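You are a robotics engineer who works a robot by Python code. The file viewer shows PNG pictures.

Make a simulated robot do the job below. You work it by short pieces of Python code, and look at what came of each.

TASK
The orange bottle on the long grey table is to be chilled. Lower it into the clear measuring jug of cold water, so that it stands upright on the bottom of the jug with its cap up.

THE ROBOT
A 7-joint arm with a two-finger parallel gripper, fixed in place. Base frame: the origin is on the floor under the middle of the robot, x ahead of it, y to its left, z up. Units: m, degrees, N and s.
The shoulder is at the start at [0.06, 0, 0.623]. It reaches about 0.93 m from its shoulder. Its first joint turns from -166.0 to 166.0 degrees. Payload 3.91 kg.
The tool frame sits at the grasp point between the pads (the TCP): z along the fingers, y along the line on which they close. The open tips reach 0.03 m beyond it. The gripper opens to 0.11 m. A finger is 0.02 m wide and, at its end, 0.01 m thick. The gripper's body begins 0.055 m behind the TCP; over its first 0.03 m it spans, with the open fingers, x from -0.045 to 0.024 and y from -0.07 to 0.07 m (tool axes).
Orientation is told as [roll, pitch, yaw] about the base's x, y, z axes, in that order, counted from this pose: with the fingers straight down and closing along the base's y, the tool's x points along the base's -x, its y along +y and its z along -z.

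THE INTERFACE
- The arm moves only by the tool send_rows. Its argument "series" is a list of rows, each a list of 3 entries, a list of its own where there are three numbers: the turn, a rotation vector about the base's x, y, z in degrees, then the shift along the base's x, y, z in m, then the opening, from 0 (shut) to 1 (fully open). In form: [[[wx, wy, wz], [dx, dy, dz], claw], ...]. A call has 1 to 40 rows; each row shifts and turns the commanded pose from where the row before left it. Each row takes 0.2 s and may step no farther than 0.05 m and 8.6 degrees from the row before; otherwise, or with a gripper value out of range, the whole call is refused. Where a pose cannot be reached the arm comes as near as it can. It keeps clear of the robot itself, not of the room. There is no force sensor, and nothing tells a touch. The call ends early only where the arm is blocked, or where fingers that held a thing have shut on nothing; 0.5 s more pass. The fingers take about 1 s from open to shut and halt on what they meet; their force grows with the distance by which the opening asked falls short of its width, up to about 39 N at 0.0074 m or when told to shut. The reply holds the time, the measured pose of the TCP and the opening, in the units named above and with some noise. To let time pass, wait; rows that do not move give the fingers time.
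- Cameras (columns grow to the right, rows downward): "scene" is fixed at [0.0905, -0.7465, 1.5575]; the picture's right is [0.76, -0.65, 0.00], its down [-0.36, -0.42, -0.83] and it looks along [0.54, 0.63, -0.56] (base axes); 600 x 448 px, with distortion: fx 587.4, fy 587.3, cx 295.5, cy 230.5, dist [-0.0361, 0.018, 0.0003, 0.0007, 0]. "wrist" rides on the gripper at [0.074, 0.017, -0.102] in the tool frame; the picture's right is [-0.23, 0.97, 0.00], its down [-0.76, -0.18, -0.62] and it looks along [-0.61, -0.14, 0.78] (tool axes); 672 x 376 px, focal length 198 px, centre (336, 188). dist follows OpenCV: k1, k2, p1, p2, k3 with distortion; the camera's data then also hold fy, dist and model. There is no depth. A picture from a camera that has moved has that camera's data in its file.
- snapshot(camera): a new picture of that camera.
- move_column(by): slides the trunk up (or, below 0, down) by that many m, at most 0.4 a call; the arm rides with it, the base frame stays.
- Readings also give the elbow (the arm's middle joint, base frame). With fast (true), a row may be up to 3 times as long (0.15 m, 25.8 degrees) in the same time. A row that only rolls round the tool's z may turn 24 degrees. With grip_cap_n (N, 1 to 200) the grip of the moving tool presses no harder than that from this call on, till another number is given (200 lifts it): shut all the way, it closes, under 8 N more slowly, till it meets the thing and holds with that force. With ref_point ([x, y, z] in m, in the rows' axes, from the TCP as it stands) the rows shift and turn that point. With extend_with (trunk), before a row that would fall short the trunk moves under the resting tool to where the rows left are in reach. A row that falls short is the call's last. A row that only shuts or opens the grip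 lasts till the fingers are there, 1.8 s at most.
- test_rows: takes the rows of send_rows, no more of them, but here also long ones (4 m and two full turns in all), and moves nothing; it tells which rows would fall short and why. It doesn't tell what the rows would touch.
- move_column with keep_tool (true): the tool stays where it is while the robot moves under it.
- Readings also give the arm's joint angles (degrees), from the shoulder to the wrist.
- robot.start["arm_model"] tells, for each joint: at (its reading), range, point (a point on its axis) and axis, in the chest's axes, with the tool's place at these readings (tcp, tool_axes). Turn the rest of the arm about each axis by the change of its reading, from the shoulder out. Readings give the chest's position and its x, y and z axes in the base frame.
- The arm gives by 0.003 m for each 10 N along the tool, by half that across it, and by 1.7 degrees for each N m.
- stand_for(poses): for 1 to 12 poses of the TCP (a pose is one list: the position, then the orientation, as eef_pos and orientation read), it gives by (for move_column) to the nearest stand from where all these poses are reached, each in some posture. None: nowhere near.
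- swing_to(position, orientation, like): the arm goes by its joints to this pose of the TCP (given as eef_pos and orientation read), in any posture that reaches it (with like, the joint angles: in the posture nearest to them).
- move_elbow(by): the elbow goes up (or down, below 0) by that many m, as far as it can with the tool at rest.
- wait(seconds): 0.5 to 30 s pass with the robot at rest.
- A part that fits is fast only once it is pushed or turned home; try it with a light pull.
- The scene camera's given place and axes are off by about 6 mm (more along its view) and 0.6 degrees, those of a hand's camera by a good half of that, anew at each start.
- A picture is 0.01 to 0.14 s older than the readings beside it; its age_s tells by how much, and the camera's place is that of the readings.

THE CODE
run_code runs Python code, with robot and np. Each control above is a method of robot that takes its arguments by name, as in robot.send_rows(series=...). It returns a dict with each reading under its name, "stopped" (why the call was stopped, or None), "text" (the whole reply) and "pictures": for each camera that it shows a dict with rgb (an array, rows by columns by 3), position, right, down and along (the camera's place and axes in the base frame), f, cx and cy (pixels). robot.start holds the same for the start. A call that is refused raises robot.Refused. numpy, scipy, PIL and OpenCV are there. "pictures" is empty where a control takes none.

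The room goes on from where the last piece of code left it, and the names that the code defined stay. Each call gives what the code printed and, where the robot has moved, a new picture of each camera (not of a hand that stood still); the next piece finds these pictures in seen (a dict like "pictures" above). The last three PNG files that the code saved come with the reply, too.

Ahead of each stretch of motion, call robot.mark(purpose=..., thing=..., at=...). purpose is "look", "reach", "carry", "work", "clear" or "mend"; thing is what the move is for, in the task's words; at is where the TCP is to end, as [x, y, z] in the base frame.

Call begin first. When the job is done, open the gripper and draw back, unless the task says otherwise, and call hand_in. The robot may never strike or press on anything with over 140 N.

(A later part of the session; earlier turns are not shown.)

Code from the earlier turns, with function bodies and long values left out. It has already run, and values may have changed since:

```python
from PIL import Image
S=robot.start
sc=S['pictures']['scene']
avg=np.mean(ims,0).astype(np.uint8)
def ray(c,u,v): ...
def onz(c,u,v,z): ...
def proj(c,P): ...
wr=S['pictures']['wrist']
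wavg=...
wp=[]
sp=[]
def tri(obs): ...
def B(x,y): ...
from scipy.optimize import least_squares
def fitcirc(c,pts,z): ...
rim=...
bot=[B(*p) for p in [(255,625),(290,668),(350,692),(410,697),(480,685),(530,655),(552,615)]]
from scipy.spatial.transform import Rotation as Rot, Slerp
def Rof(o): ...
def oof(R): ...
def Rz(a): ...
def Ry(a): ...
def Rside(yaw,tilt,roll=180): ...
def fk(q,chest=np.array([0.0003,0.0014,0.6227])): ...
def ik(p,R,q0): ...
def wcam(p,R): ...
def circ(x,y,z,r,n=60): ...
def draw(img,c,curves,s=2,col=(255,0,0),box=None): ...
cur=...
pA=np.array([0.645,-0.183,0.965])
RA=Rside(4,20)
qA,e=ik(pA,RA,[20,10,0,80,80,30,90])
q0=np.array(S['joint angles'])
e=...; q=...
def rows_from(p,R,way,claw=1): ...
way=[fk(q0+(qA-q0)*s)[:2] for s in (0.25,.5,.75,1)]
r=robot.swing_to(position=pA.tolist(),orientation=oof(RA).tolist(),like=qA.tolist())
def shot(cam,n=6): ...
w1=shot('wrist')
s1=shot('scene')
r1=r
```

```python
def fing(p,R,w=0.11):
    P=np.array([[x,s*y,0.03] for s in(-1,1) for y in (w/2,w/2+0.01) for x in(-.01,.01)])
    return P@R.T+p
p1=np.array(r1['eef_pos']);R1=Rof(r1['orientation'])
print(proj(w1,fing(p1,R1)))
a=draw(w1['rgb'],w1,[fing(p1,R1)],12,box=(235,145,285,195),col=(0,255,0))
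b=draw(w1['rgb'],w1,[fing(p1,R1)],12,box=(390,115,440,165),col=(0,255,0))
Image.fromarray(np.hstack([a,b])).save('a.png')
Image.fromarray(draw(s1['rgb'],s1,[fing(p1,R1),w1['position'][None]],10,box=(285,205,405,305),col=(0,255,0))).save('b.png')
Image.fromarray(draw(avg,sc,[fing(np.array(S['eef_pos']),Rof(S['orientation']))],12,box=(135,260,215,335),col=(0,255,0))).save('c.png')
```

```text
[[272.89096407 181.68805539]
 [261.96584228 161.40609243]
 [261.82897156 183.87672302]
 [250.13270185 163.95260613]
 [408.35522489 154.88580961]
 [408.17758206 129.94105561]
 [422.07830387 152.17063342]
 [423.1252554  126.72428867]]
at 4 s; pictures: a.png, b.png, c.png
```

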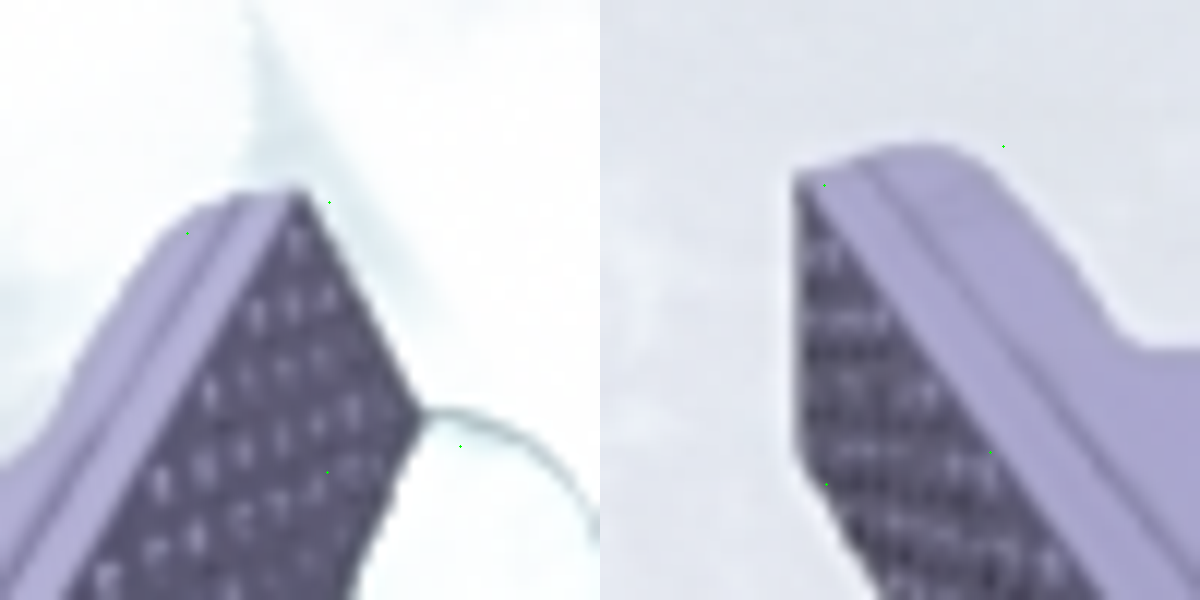

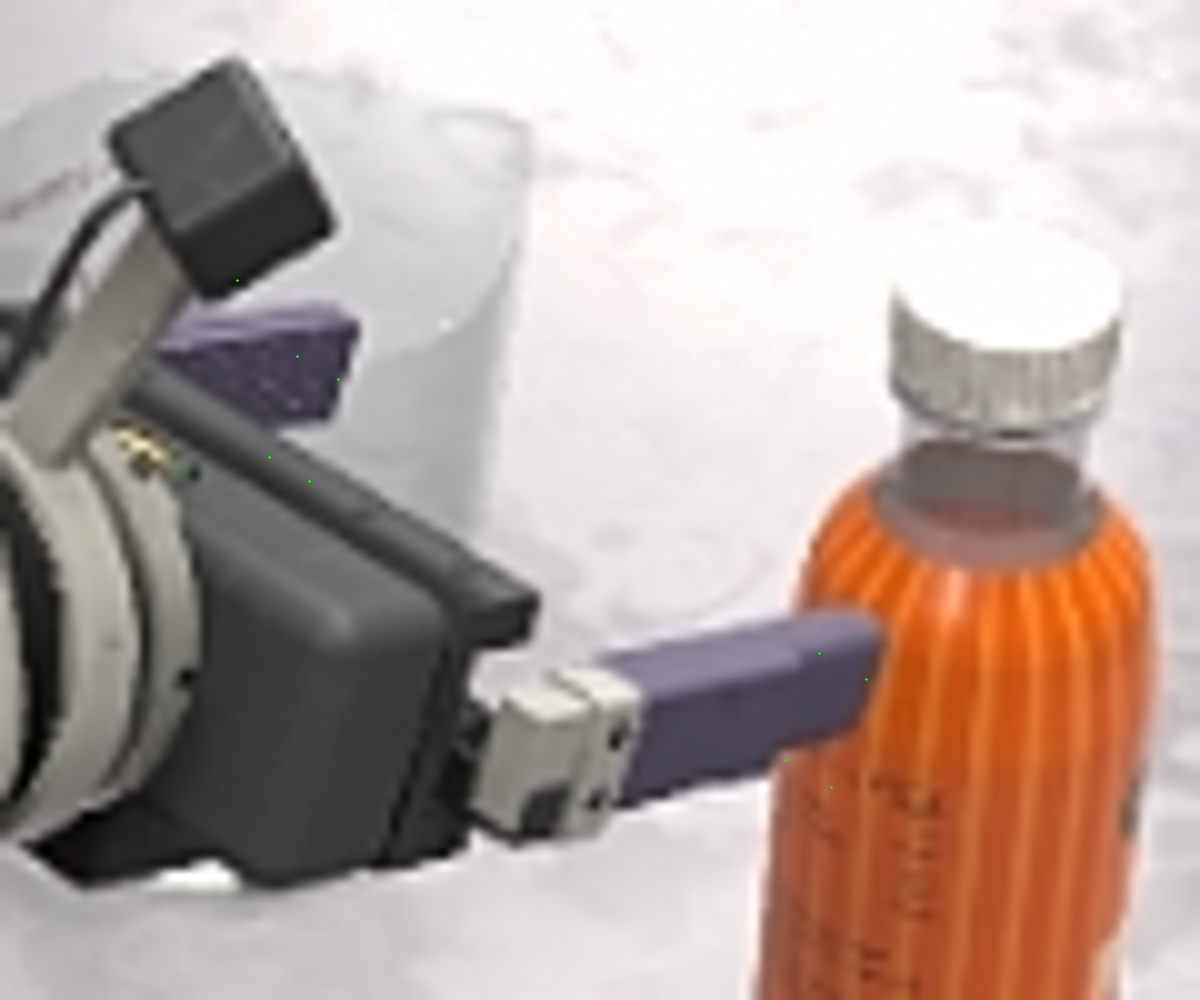

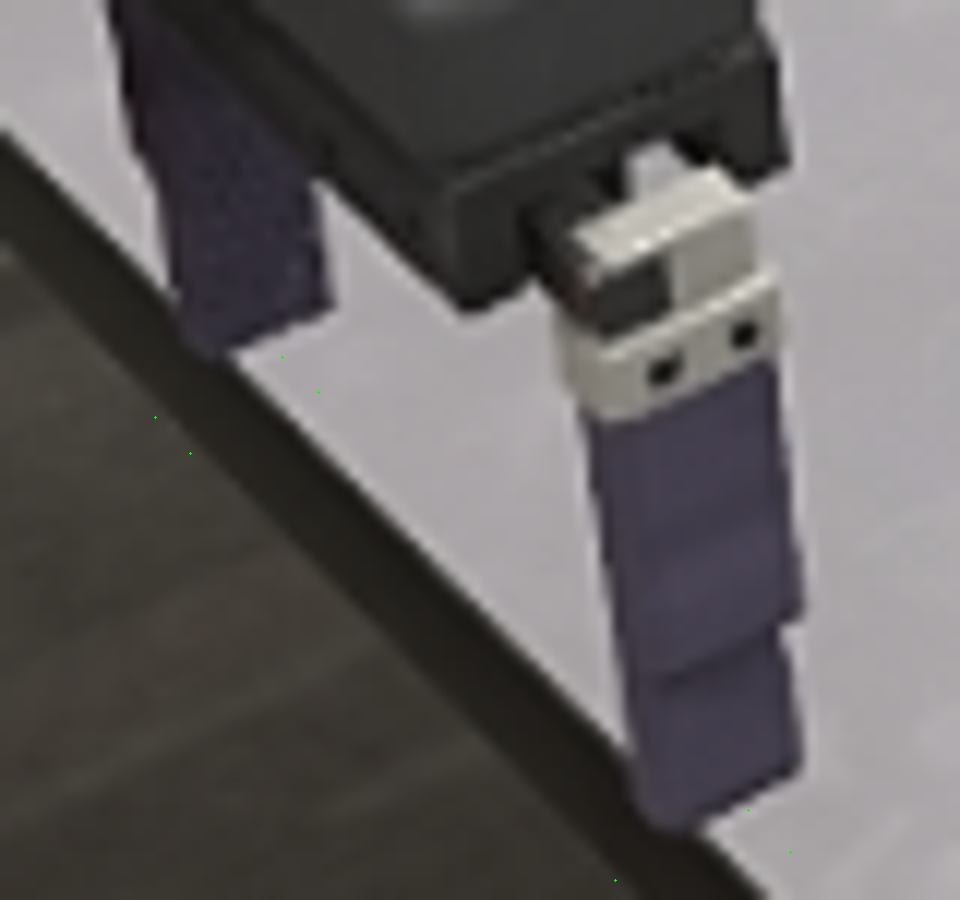

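```python
def Z(box,s): return lambda x,y:(box[0]+(x+.5)/s-.5,box[1]+(y+.5)/s-.5)
W=Z((140,40),5)
def adj_s(x):
    T=Rot.from_rotvec(x[3:6],degrees=True).as_matrix();c=dict(sc)
    c['position']=sc['position']+x[:3]
    for k in('right','down','along'): c[k]=T@sc[k]
    return c
def adj_w(w,x):
    F=np.stack([w['right'],w['down'],w['along']],1)
    T=Rot.from_rotvec(F@x[3:6],degrees=True).as_matrix();c=dict(w)
    c['position']=w['position']+F@x[:3]
    for k in('right','down','along'): c[k]=T@w[k]
    return c
def edge_pts(img,a,b,n=8,half=5):
    from scipy.ndimage import map_coordinates
    g=img.astype(float).mean(2);a=np.array(a,float);b=np.array(b,float);d=(b-a)/np.linalg.norm(b-a);nn=np.array([-d[1],d[0]]);out=[]
    ts=np.arange(-half,half+.01,.25)
    for s in np.linspace(0,1,n):
        P=a+(b-a)*s+ts[:,None]*nn;v=map_coordinates(g,[P[:,1],P[:,0]],order=1);dv=np.abs(np.diff(v));dv=np.where(dv>dv.max()*.4,dv,0)
        out.append(a+(b-a)*s+nn*np.sum(dv*(ts[1:]-.125))/dv.sum())
    return out
far_s=edge_pts(avg,(275,120),(590,276));far_w=edge_pts(w1['rgb'],(120,114),(280,76))+edge_pts(w1['rgb'],(370,54),(580,4))
left_s=edge_pts(avg,(190,136),(250,116),4)+edge_pts(avg,(58,180),(120,159),4);left_w=edge_pts(w1['rgb'],(95,129),(10,226),6)
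def cres(c,pts,x,y,z,r):
    C=proj(c,circ(x,y,z,r,240));out=[]
    for p in pts:
        i=np.argmin(np.linalg.norm((C[1:]+C[:-1])/2-p,axis=1));d=C[i+1]-C[i];d/=np.linalg.norm(d);e=np.array(p)-C[i];out.append(d[0]*e[1]-d[1]*e[0])
    return np.array(out)
def lres(c,pts,A,Bp):
    n=np.cross(np.array(A)-c['position'],np.array(Bp)-c['position']);n/=np.linalg.norm(n)
    return np.array([ray(c,*p)@n*c['f'] for p in pts])
p0=np.array(S['eef_pos']);Rs0=Rof(S['orientation'])
capw=[W(*p) for p in [(860,230),(880,258),(930,267),(990,250),(1035,215),(1046,180),(1020,150),(970,145),(910,167)]]
capbw=[W(*p) for p in [(895,318),(940,335),(990,326),(1035,298)]]
capbs=[Z((285,205),10)(*p) for p in [(895,385),(940,422),(1000,433),(1060,426),(1105,395)]]
capts=[Z((285,205),10)(*p) for p in [(893,285),(920,328),(1000,351),(1070,342),(1115,315),(1123,285),(1095,245)]]
rimw=[W(*p) for p in [(275,575),(235,615),(210,665),(206,720),(230,765),(290,793),(578,530),(578,580)]]
botw=[W(*p) for p in [(748,800),(735,855),(700,900),(660,926),(615,933)]]
bands=[B(*p) for p in [(771,845),(800,885),(850,908),(900,913),(960,905),(1005,870)]]
bandw=[W(*p) for p in [(995,738),(1025,762),(1070,770),(1120,755),(1155,720)]]
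names='zt xn xf yl th bx by ct cr cb jx jy jz jr jb bz br'.split()
x0=np.r_[np.zeros(12),[.73,.49,1.27,.85,0,.79,-.175,.945,.0215,.926,.77,.012,.875,.06,.048,.75,.0355]]
extra=[]
def res(x):
    s=adj_s(x[:6]);a=adj_w(wr,x[6:12]);b=adj_w(w1,x[6:12]);d=dict(zip(names,x[12:]));globals().update({'_'+k:v for k,v in d.items()})
    o=[x[:3]/.005,x[3:6]/.45,x[6:9]/.0025,x[9:12]/.3]
    h=.009
    o.append((proj(s,np.array([[-h,.055,.03],[h,.055,.03]])@Rs0.T+p0)-[Z((135,260),12)(*p) for p in [(335,308),(215,362)]]).ravel()/.8)
    o.append((proj(s,np.array([[h,-.055,.03],[-h,-.055,.03],[h,.055,.03]])@R1.T+p1)-[Z((285,205),10)(*p) for p in [(360,322),(335,415),(838,605)]]).ravel()/.8)
    o.append((proj(b,np.array([[h,-.055,.03],[-h,-.055,.03],[h,.055,.03],[-h,.055,.03]])@R1.T+p1)-[Z((235,145),12)(300,188),Z((235,145),12)(424,413),Z((390,115),12)(195,175),Z((390,115),12)(197,455)]).ravel()/.8)
    T=Rz(_th)
    L=lambda A,Bq:(T@np.array(A),T@np.array(Bq))
    o+= [lres(s,sp[::4],*L([_xn,0,_zt],[_xn,1,_zt]))/.7,lres(a,wp[::8],*L([_xn,0,_zt],[_xn,1,_zt]))/.7,
         lres(s,far_s[::2],*L([_xf,0,_zt],[_xf,1,_zt]))/.7,lres(b,far_w[::3],*L([_xf,0,_zt],[_xf,1,_zt]))/.7,
         lres(s,left_s[::2],*L([0,_yl,_zt],[1,_yl,_zt]))/.7,lres(b,left_w[::2],*L([0,_yl,_zt],[1,_yl,_zt]))/.7]
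    o+=[cres(s,capts,_bx,_by,_ct,_cr)/.6,cres(b,capw,_bx,_by,_ct,_cr)/.6,cres(s,capbs,_bx,_by,_cb,_cr)/.8,cres(b,capbw,_bx,_by,_cb,_cr)/.8,
        cres(s,rim,_jx,_jy,_jz,_jr)/.7,cres(b,rimw,_jx,_jy,_jz,_jr)/.7,cres(s,bot,_jx,_jy,_zt+.002,_jb)/.8,cres(b,botw,_jx,_jy,_zt+.002,_jb)/.8,
        cres(s,bands,_bx,_by,_bz,_br)/.8,cres(b,bandw,_bx,_by,_bz,_br)/.8]
    for f in extra:o+=f(x,s)
    return np.concatenate(o)
def solve():
    global X,D
    rr=least_squares(res,x0,x_scale=np.r_[[.005]*3,[.5]*3,[.005]*3,[.5]*3,[.005]*4,.5,[.005]*12],loss='soft_l1',f_scale=2)
    X=rr.x;sd=np.sqrt(np.diag(np.linalg.inv(rr.jac.T@rr.jac)))
    print(np.round(X[:12],4));D=dict(zip(names,X[12:]))
    for n,v,e in zip(names,X[12:],sd[12:]):print(n,round(v,4),round(e,4))
    print(np.round(rr.fun,1))
solve()
def curves(): return [circ(D['jx'],D['jy'],D['zt'],D['jb']),circ(D['jx'],D['jy'],D['jz'],D['jr']),circ(D['bx'],D['by'],D['ct'],D['cr']),circ(D['bx'],D['by'],D['cb'],D['cr']),circ(D['bx'],D['by'],D['bz'],D['br']),circ(D['bx'],D['by'],D['zt'],D['br']*.8)]
Image.fromarray(draw(w1['rgb'],adj_w(w1,X[6:12]),curves(),5,box=(140,40,400,240),col=(0,0,255))).save('a.png')
Image.fromarray(draw(avg,adj_s(X[:6]),curves(),7,box=(250,195,420,345),col=(0,0,255))).save('b.png')
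```

```text
[ 1.300e-03 -2.200e-03 -4.900e-03 -3.254e-01  1.684e-01  4.746e-01
  1.100e-03  1.000e-03  3.000e-04 -1.297e-01  2.855e-01  2.800e-03]
zt 0.7385 0.0029
xn 0.485 0.0016
xf 1.2472 0.0054
yl 0.8069 0.0079
th 0.3168 0.1885
bx 0.7853 0.0015
by -0.1782 0.0006
ct 0.9479 0.001
cr 0.021 0.0003
cb 0.9309 0.0012
jx 0.7563 0.0022
jy 0.0036 0.0021
jz 0.8828 0.002
jr 0.0585 0.0006
jb 0.0473 0.0015
bz 0.7529 0.0026
br 0.0346 0.0012
[ 0.3 -0.4 -1.  -0.7  0.4  1.1  0.4  0.4  0.1 -0.4  1.   0.  -0.2  0.2
  0.2  0.1 -0.2  0.2 -0.4  0.1  0.  -0.7  0.4  0.5  0.   0.1 -0.1  0.3
  0.  -0.7  0.  -0.  -0.1 -0.3  0.3  0.3  0.2  0.   0.  -0.  -0.1  0.3
 -0.1 -0.1  0.  -0.1 -0.2 -0.4 -0.5  1.9  0.1 -0.   0.1  0.1 -0.3 -0.3
 -0.1 -0.2  0.4 -0.3 -0.9 -0.5  0.3  1.1 -0.5  0.2  0.7  0.4  0.1 -0.2
  0.4  0.5 -0.6  0.   0.6  0.3  0.1 -0.2 -0.5  0.1 -0.  -0.5  0.1  0.2
  0.4 -0.3 -0.3 -0.3  0.6  0.1 -0.  -0.4 -1.5  0.6  0.9  0.3 -0.6  0.1
 -0.3  0.2 -0.4  0.1 -0.  -0.1  0.2  0.4  0.5 -0.4  0.   0.2  0.3 -0.6
  0.4  0.7  0.2 -0.3 -0.   0.1  0.1 -0.1 -0.3 -0.4 -0.3]
at 4 s; pictures: a.png, b.png
```

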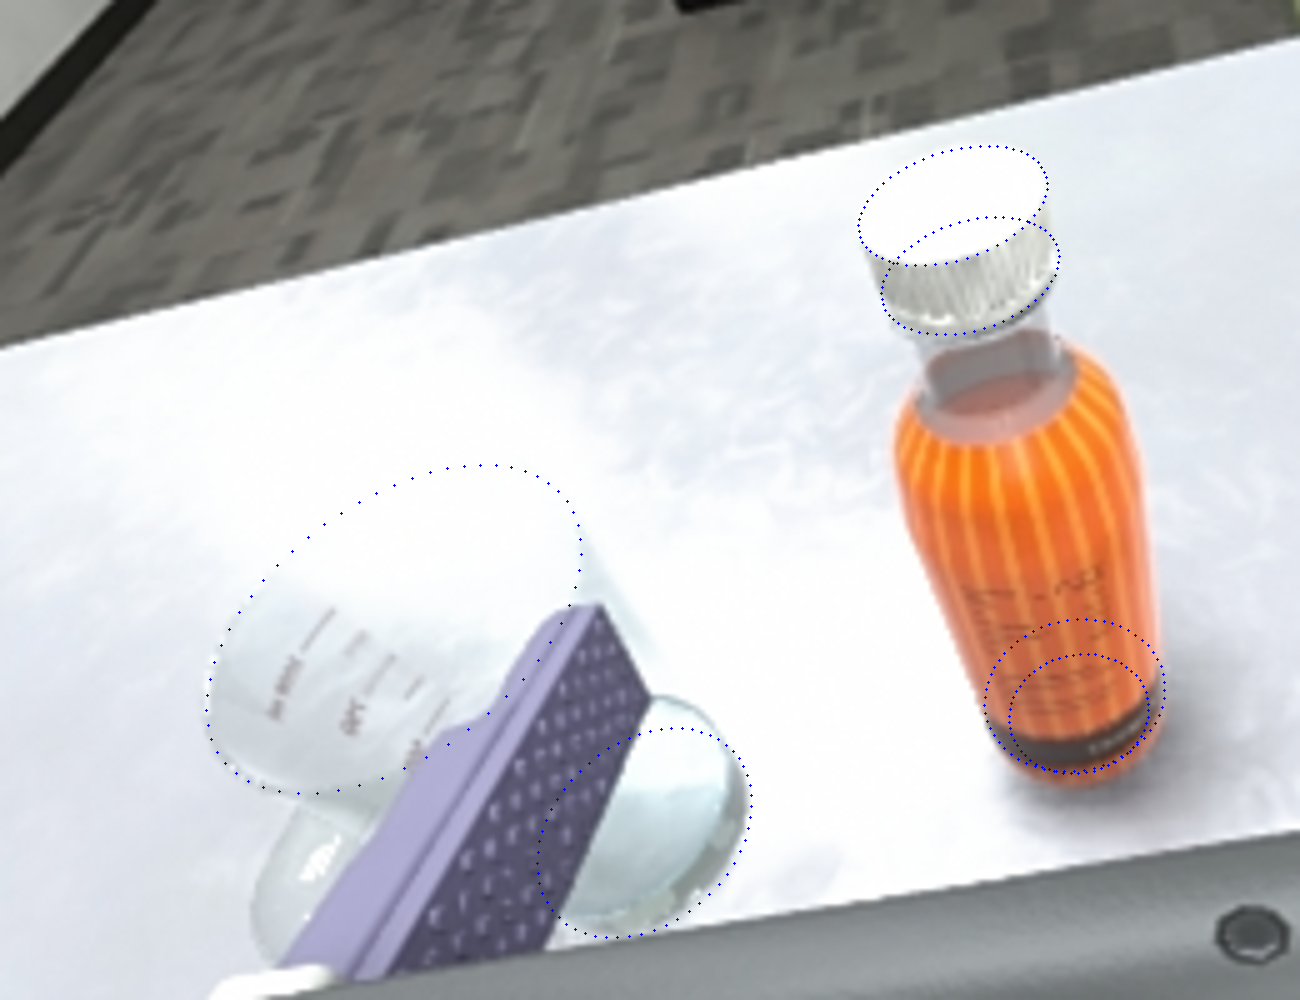

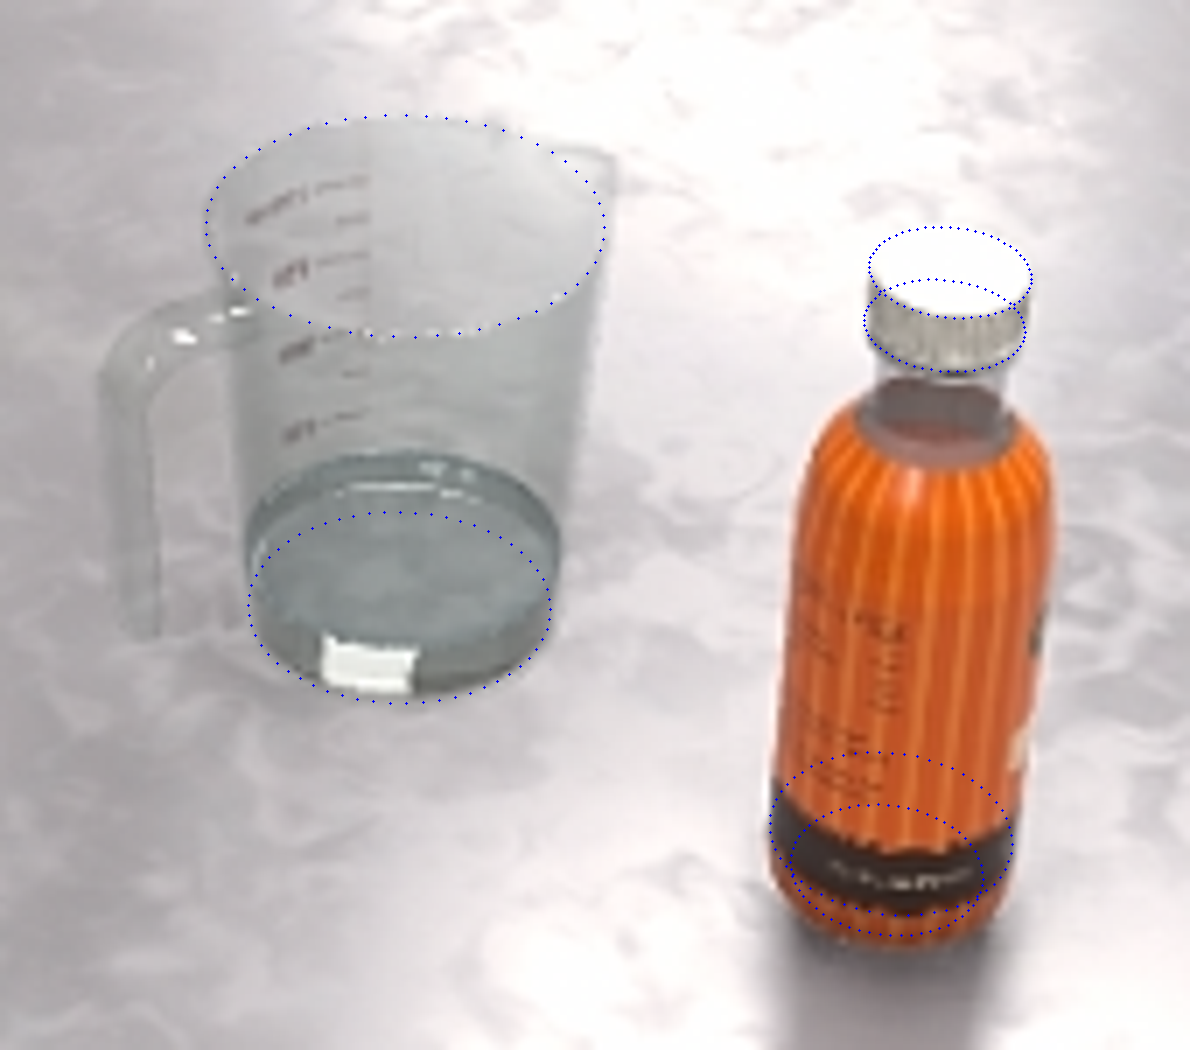

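```python
RG=Rside(4,3);OFF=0.008
capc=np.array([D['bx'],D['by'],(D['ct']+D['cb'])/2])
pG=capc-RG[:,2]*OFF
ss=lambda t:t*t*(3-2*t)
n=9;way=[]
for i in range(1,n+1):
    s=ss(i/n);s2=ss(min(1,i/(n-2)))
    p=pA+(pG-pA)*s;p[2]=pA[2]+(pG[2]-pA[2])*s2
    way.append((p,Rside(4,20-17*s2)))
rows=rows_from(pA,RA,way)
for i,rw in enumerate(rows): rw[2]=float(1-0.33*min(1,(i+1)/6))
print(robot.test_rows(series=rows)['text'])
robot.mark(purpose='reach',thing='orange bottle',at=pG.tolist())
r=robot.send_rows(series=rows);print(pG,oof(RG),r['text'])
w2=shot('wrist');s2=shot('scene');r2=r
Image.fromarray(draw(w2['rgb'],adj_w(w2,X[6:12]),curves(),3,box=(60,80,460,330),col=(0,0,255))).save('a.png')
Image.fromarray(draw(s2['rgb'],adj_s(X[:6]),[],7,box=(250,180,420,345),col=(0,0,255))).save('b.png')
```

```text
every row is in reach
[ 0.77732092 -0.17875664  0.93983158] [-1.39944406e-13  8.70000000e+01 -1.76000000e+02] t: 6.0
eef_pos: [0.7762, -0.1795, 0.9394]
orientation: [-0.9, 87.1, -176.8]
gripper_width: 0.0741
joint angles: [27.7, 26.3, 10.9, 68.7, 89.2, 21.6, 84.6]
elbow: [0.2418, -0.0866, 0.9406]
joints allow a turn about the tool's z of: [80.0, -360.0]
trunk travel left (down, up): [-0.178, 0.012]
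chest position: [0.0021, 0.0003, 0.6225]
chest axes: [[1.0, 0.0, -0.0027], [0.0, 1.0, 0.0001], [0.0027, -0.0001, 1.0]]
at 6 s; pictures: scene, wrist, a.png, b.png
```

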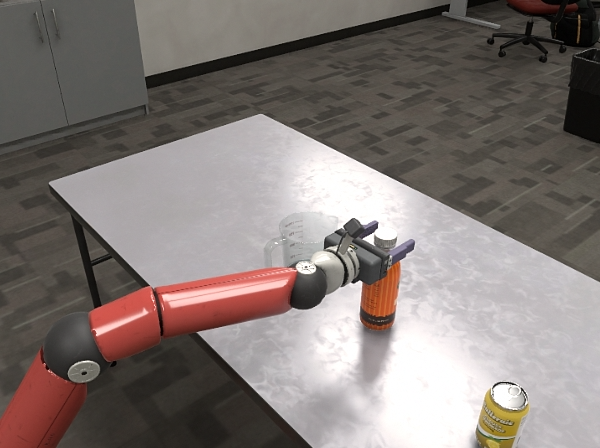

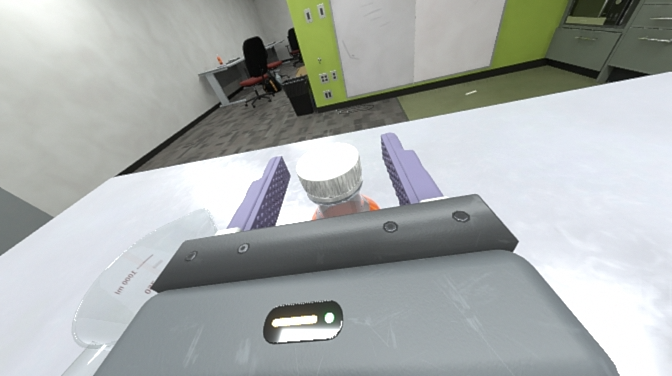

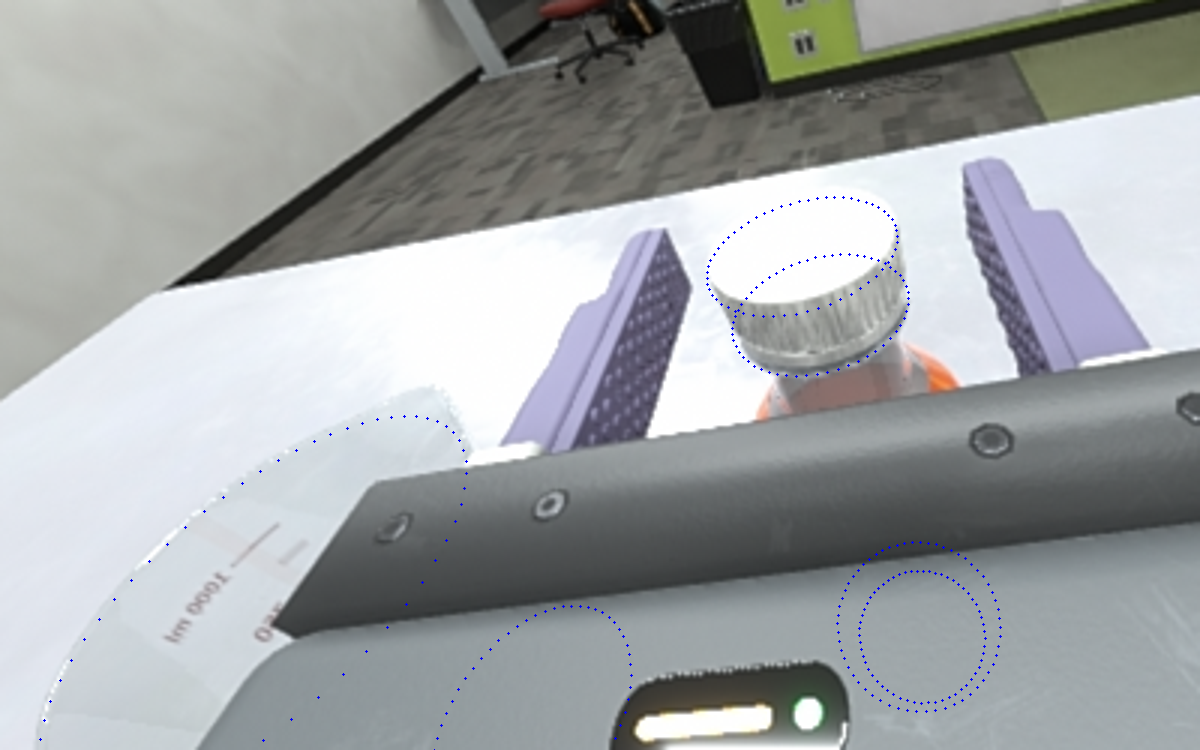

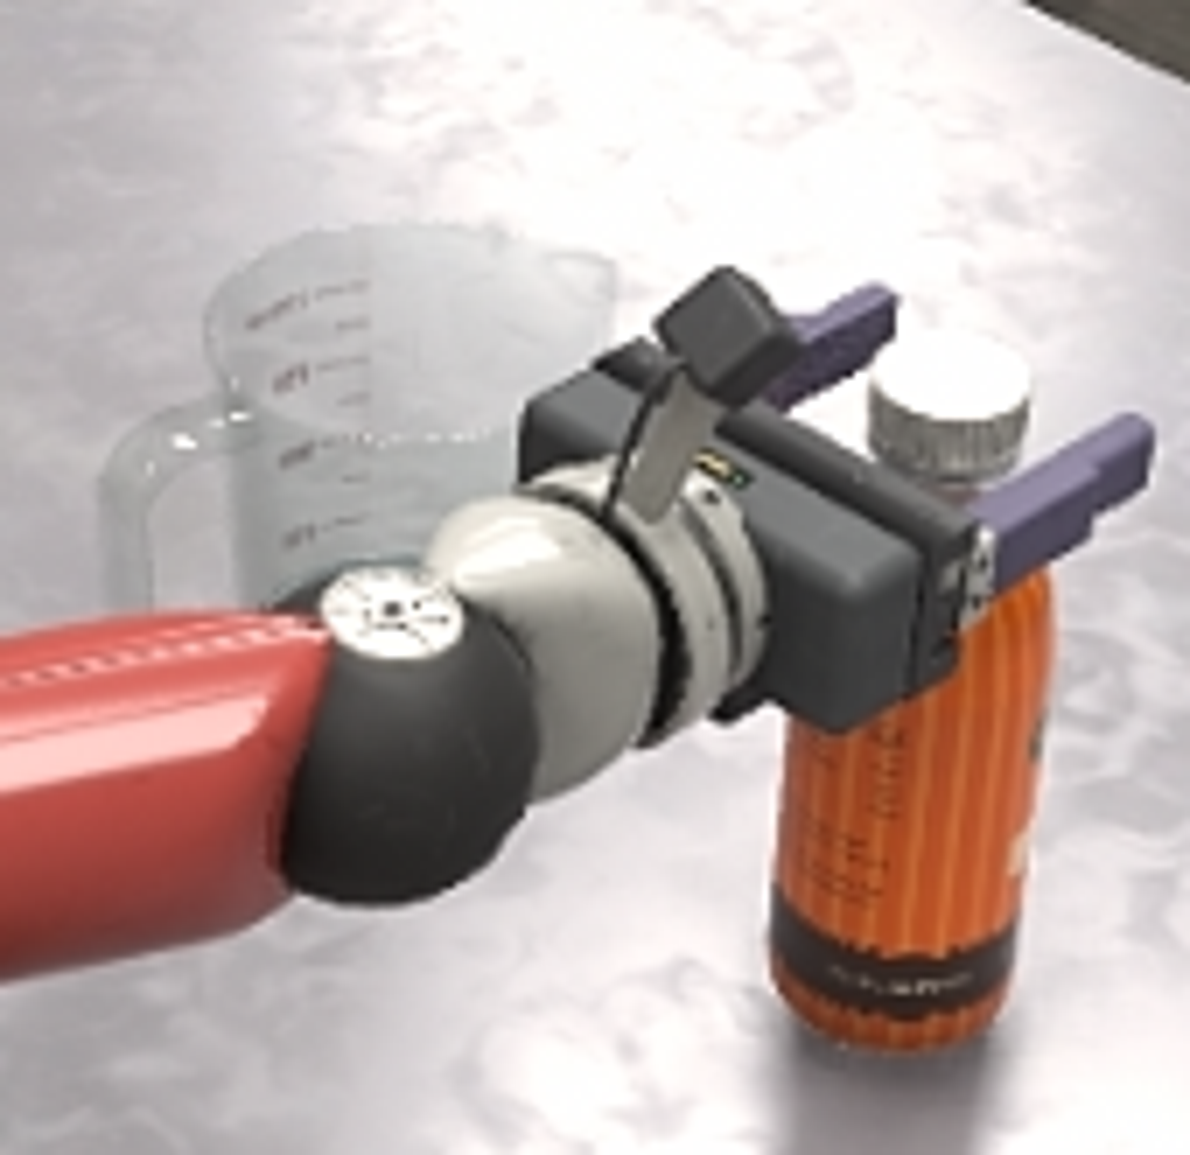

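```python
robot.mark(purpose='reach',thing='orange bottle',at=pG.tolist())
r=robot.send_rows(series=[[[0,0,0],[0,0,0],0]],grip_cap_n=35);print(r['text'])
w3=shot('wrist');s3=shot('scene');r3=r
Image.fromarray(draw(w3['rgb'],adj_w(w3,X[6:12]),[],6,box=(250,110,430,240),col=(0,0,255))).save('a.png')
Image.fromarray(draw(s3['rgb'],adj_s(X[:6]),curves(),7,box=(250,180,420,345),col=(0,0,255))).save('b.png')
```

```text
t: 7.4
eef_pos: [0.7763, -0.1791, 0.9397]
orientation: [-0.8, 86.9, -176.7]
gripper_width: 0.0403
joint angles: [27.5, 26.3, 10.7, 68.5, 88.5, 21.6, 85.4]
elbow: [0.2418, -0.0866, 0.9406]
joints allow a turn about the tool's z of: [80.0, -360.0]
trunk travel left (down, up): [-0.178, 0.012]
chest position: [0.0021, 0.0004, 0.6225]
chest axes: [[1.0, 0.0, -0.0027], [0.0, 1.0, 0.0], [0.0027, 0.0, 1.0]]
at 7 s; pictures: scene, wrist, a.png, b.png
```

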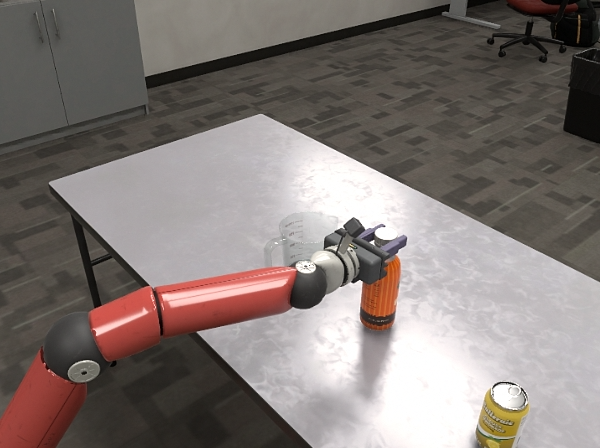

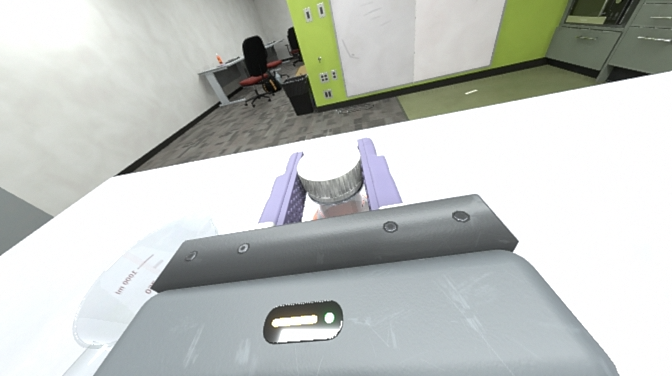

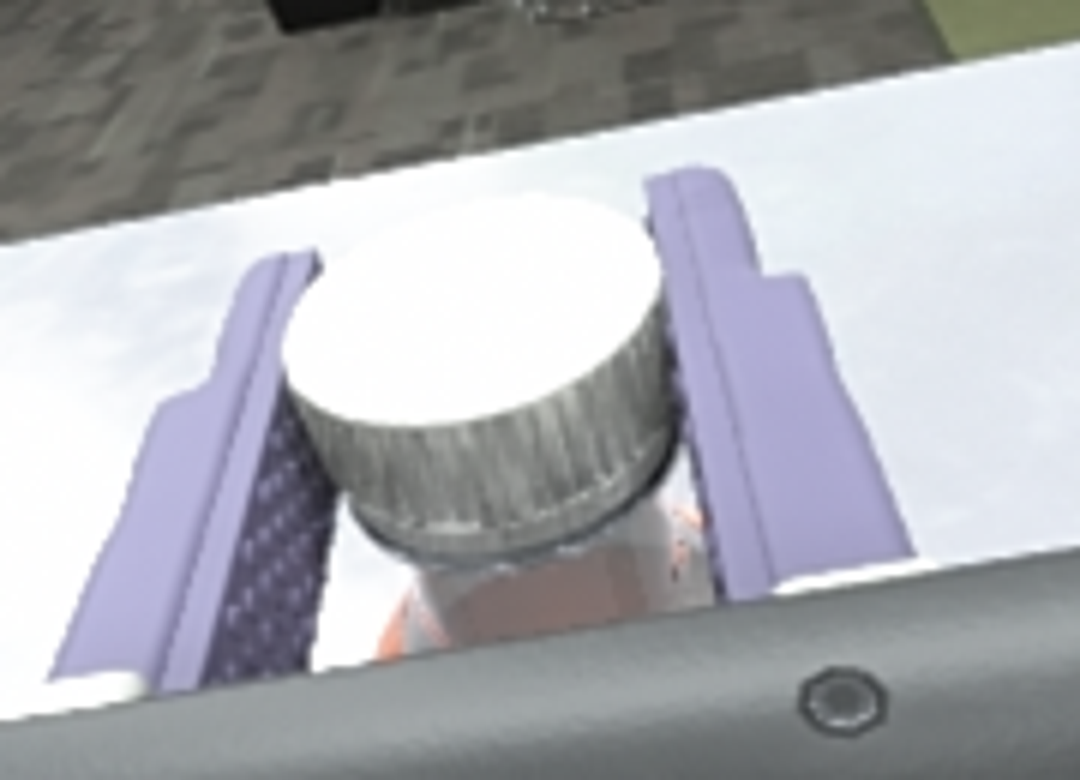

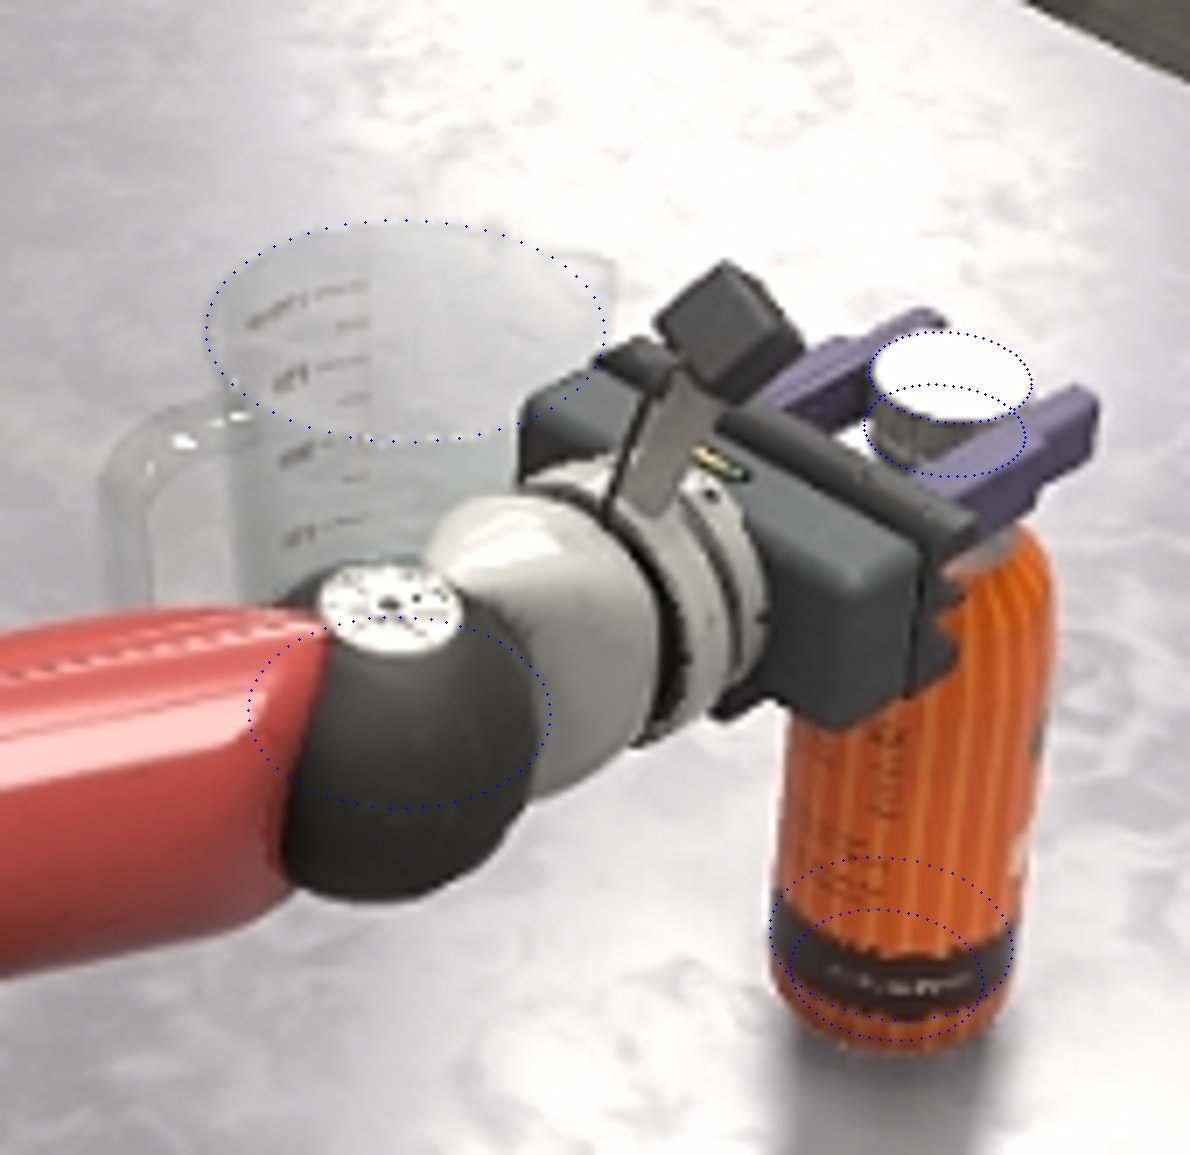

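```python
from scipy.interpolate import PchipInterpolator
J=np.array([D['jx'],D['jy']]);z0=capc[2]
K=np.array([[*capc,4],[capc[0]-.001,capc[1],z0+.04,4],[.774,-.172,z0+.12,5],[.764,-.15,z0+.16,6.5],[.759,-.105,z0+.174,9],[.757,-.05,z0+.174,12.5],[*J,z0+.17,16]])
d=np.r_[0,np.cumsum(np.linalg.norm(np.diff(K[:,:3],axis=0),axis=1))];f=PchipInterpolator(d/d[-1],K)
n=22;way=[]
for i in range(1,n+1):
    k=f(ss(i/n));R=Rside(k[3],3);way.append((k[:3]-R[:,2]*OFF,R))
rows=rows_from(pG,RG,way,0)
pO,RO=way[-1]
t=robot.test_rows(series=rows+[[[0,0,0],[0,0,-.04],0]]*4)['text'];print(t)
if 'every row' in t:
    robot.mark(purpose='carry',thing='orange bottle',at=pO.tolist())
    r=robot.send_rows(series=rows);print(pO,oof(RO),r['text'])
    w4=shot('wrist');s4=shot('scene');r4=r
    def held(r):
        Ra=Rof(r3['orientation']);Rb=Rof(r['orientation'])
        return [(C-np.array(r3['eef_pos']))@Ra@Rb.T+np.array(r['eef_pos']) for C in curves()[2:]]
    print([np.round(C[:-1].mean(0),4) for C in held(r)])
    Image.fromarray(draw(w4['rgb'],adj_w(w4,X[6:12]),[],6,box=(250,110,430,240),col=(0,0,255))).save('a.png')
    Image.fromarray(draw(s4['rgb'],adj_s(X[:6]),curves()[:2]+held(r),5,box=(220,80,400,305),col=(0,0,255))).save('b.png')
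```

```text
every row is in reach
[0.74864417 0.00141921 1.10983158] [-1.27222187e-13  8.70000000e+01 -1.64000000e+02] t: 12.6
eef_pos: [0.7507, 0.0022, 1.1097]
orientation: [-1.5, 87.0, -165.5]
gripper_width: 0.0403
joint angles: [2.3, 25.1, -8.9, 40.8, 49.2, 36.2, 139.8]
elbow: [0.252, -0.0128, 0.9452]
joints allow a turn about the tool's z of: [30.0, -340.0]
trunk travel left (down, up): [-0.178, 0.012]
chest position: [0.0034, 0.0003, 0.6223]
chest axes: [[1.0, 0.0, -0.0034], [0.0, 1.0, -0.0009], [0.0034, 0.0009, 1.0]]
[array([0.7593, 0.0049, 1.1179]), array([0.7593, 0.0049, 1.101 ]), array([0.7596, 0.0051, 0.9229]), array([0.7596, 0.0052, 0.9085])]
at 13 s; pictures: scene, wrist, a.png, b.png
```

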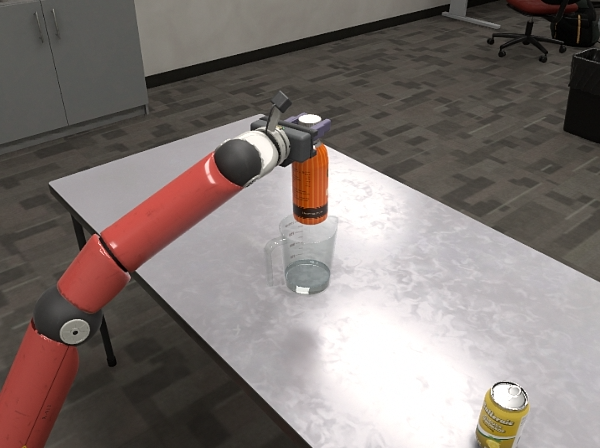

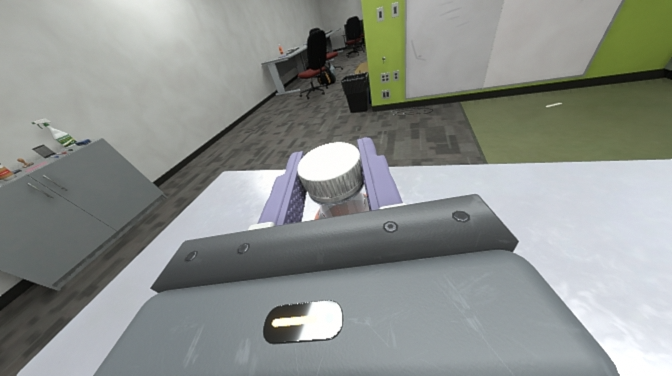

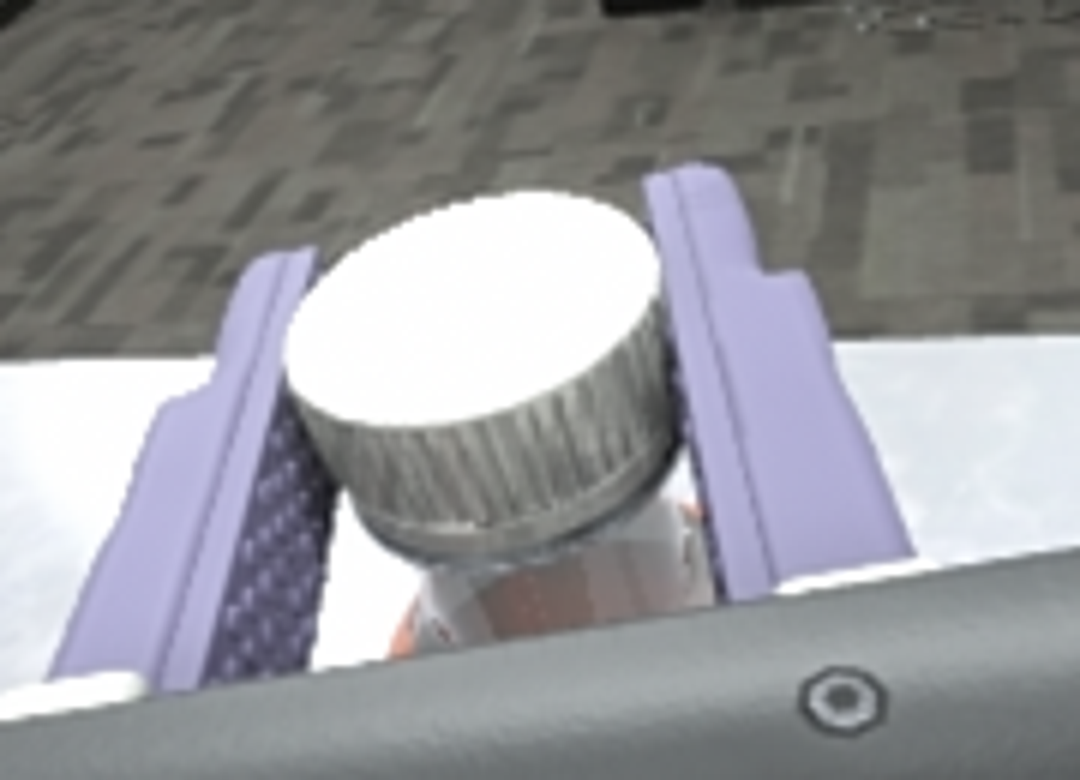

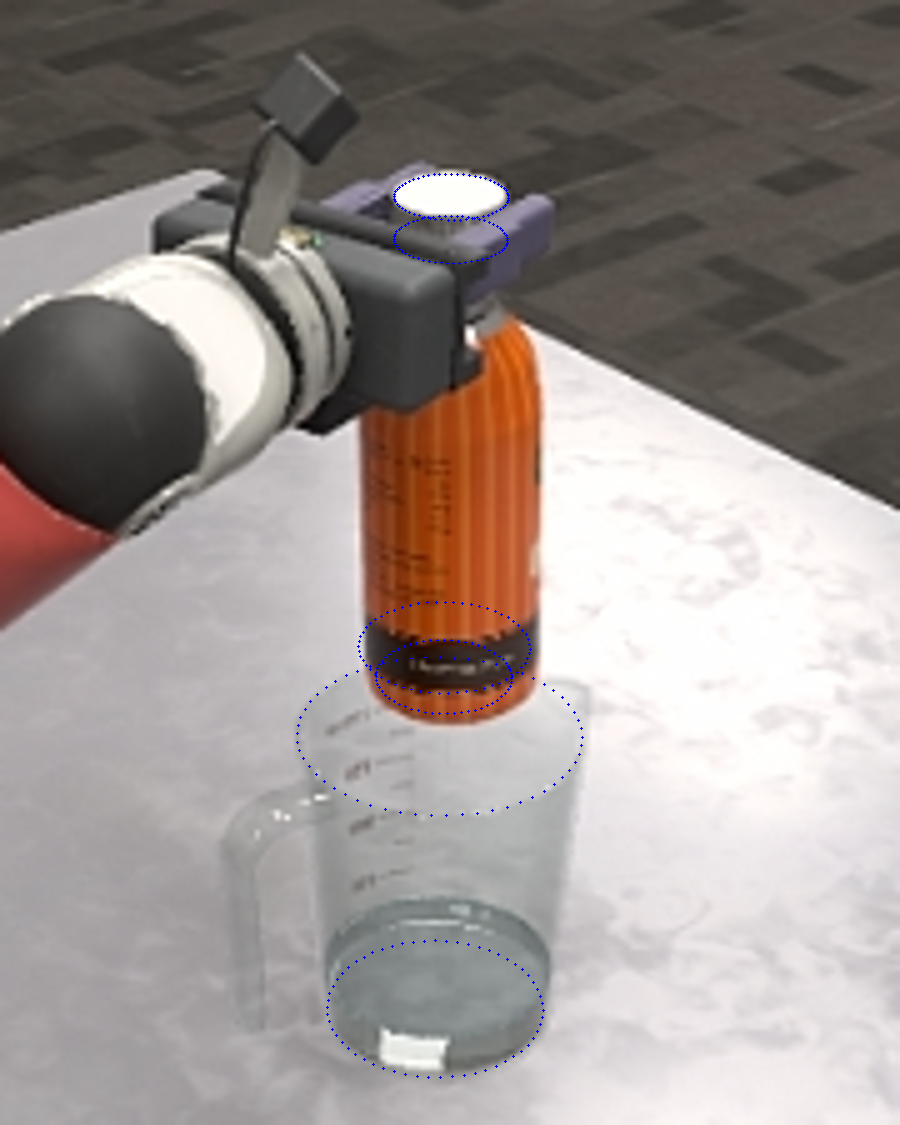

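```python
pI=pO+[-.0035,-.001,0];pI[2]=0.9455
n=20;way=[]
for i in range(1,n+1):
    t=i/n;s=1-(1-t)**3*(1+3*t)
    p=pO+(pI-pO)*min(1,s*2.5);p[2]=pO[2]+(pI[2]-pO[2])*s;way.append((p,RO))
rows=rows_from(pO,RO,way,0)
robot.mark(purpose='carry',thing='orange bottle',at=pI.tolist())
r=robot.send_rows(series=rows);print(pI,r['text'])
w5=shot('wrist');s5=shot('scene');r5=r
print([np.round(C[:-1].mean(0),4) for C in held(r)])
Image.fromarray(draw(w5['rgb'],adj_w(w5,X[6:12]),[],6,box=(250,110,430,240),col=(0,0,255))).save('a.png')
Image.fromarray(np.hstack([draw(s5['rgb'],adj_s(X[:6]),curves()[:2]+held(r),7,box=(255,165,350,305),col=(0,0,255)),draw(avg,adj_s(X[:6]),curves()[:2],7,box=(255,165,350,305),col=(0,0,255))])).save('b.png')
```

```text
[7.45144172e-01 4.19205664e-04 9.45500000e-01] t: 16.7
eef_pos: [0.7444, 0.0004, 0.9458]
orientation: [-1.2, 87.0, -165.1]
gripper_width: 0.0403
joint angles: [16.0, 16.5, 12.1, 82.2, 100.9, 20.7, 73.7]
elbow: [0.1985, -0.0334, 0.9725]
joints allow a turn about the tool's z of: [100.0, -250.0]
trunk travel left (down, up): [-0.178, 0.012]
chest position: [0.0031, 0.0003, 0.6223]
chest axes: [[1.0, 0.0, -0.0029], [0.0, 1.0, -0.0007], [0.0029, 0.0007, 1.0]]
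[array([0.753 , 0.0031, 0.954 ]), array([0.753 , 0.0032, 0.9371]), array([0.7533, 0.0033, 0.759 ]), array([0.7533, 0.0033, 0.7446])]
at 17 s; pictures: scene, wrist, a.png, b.png
```

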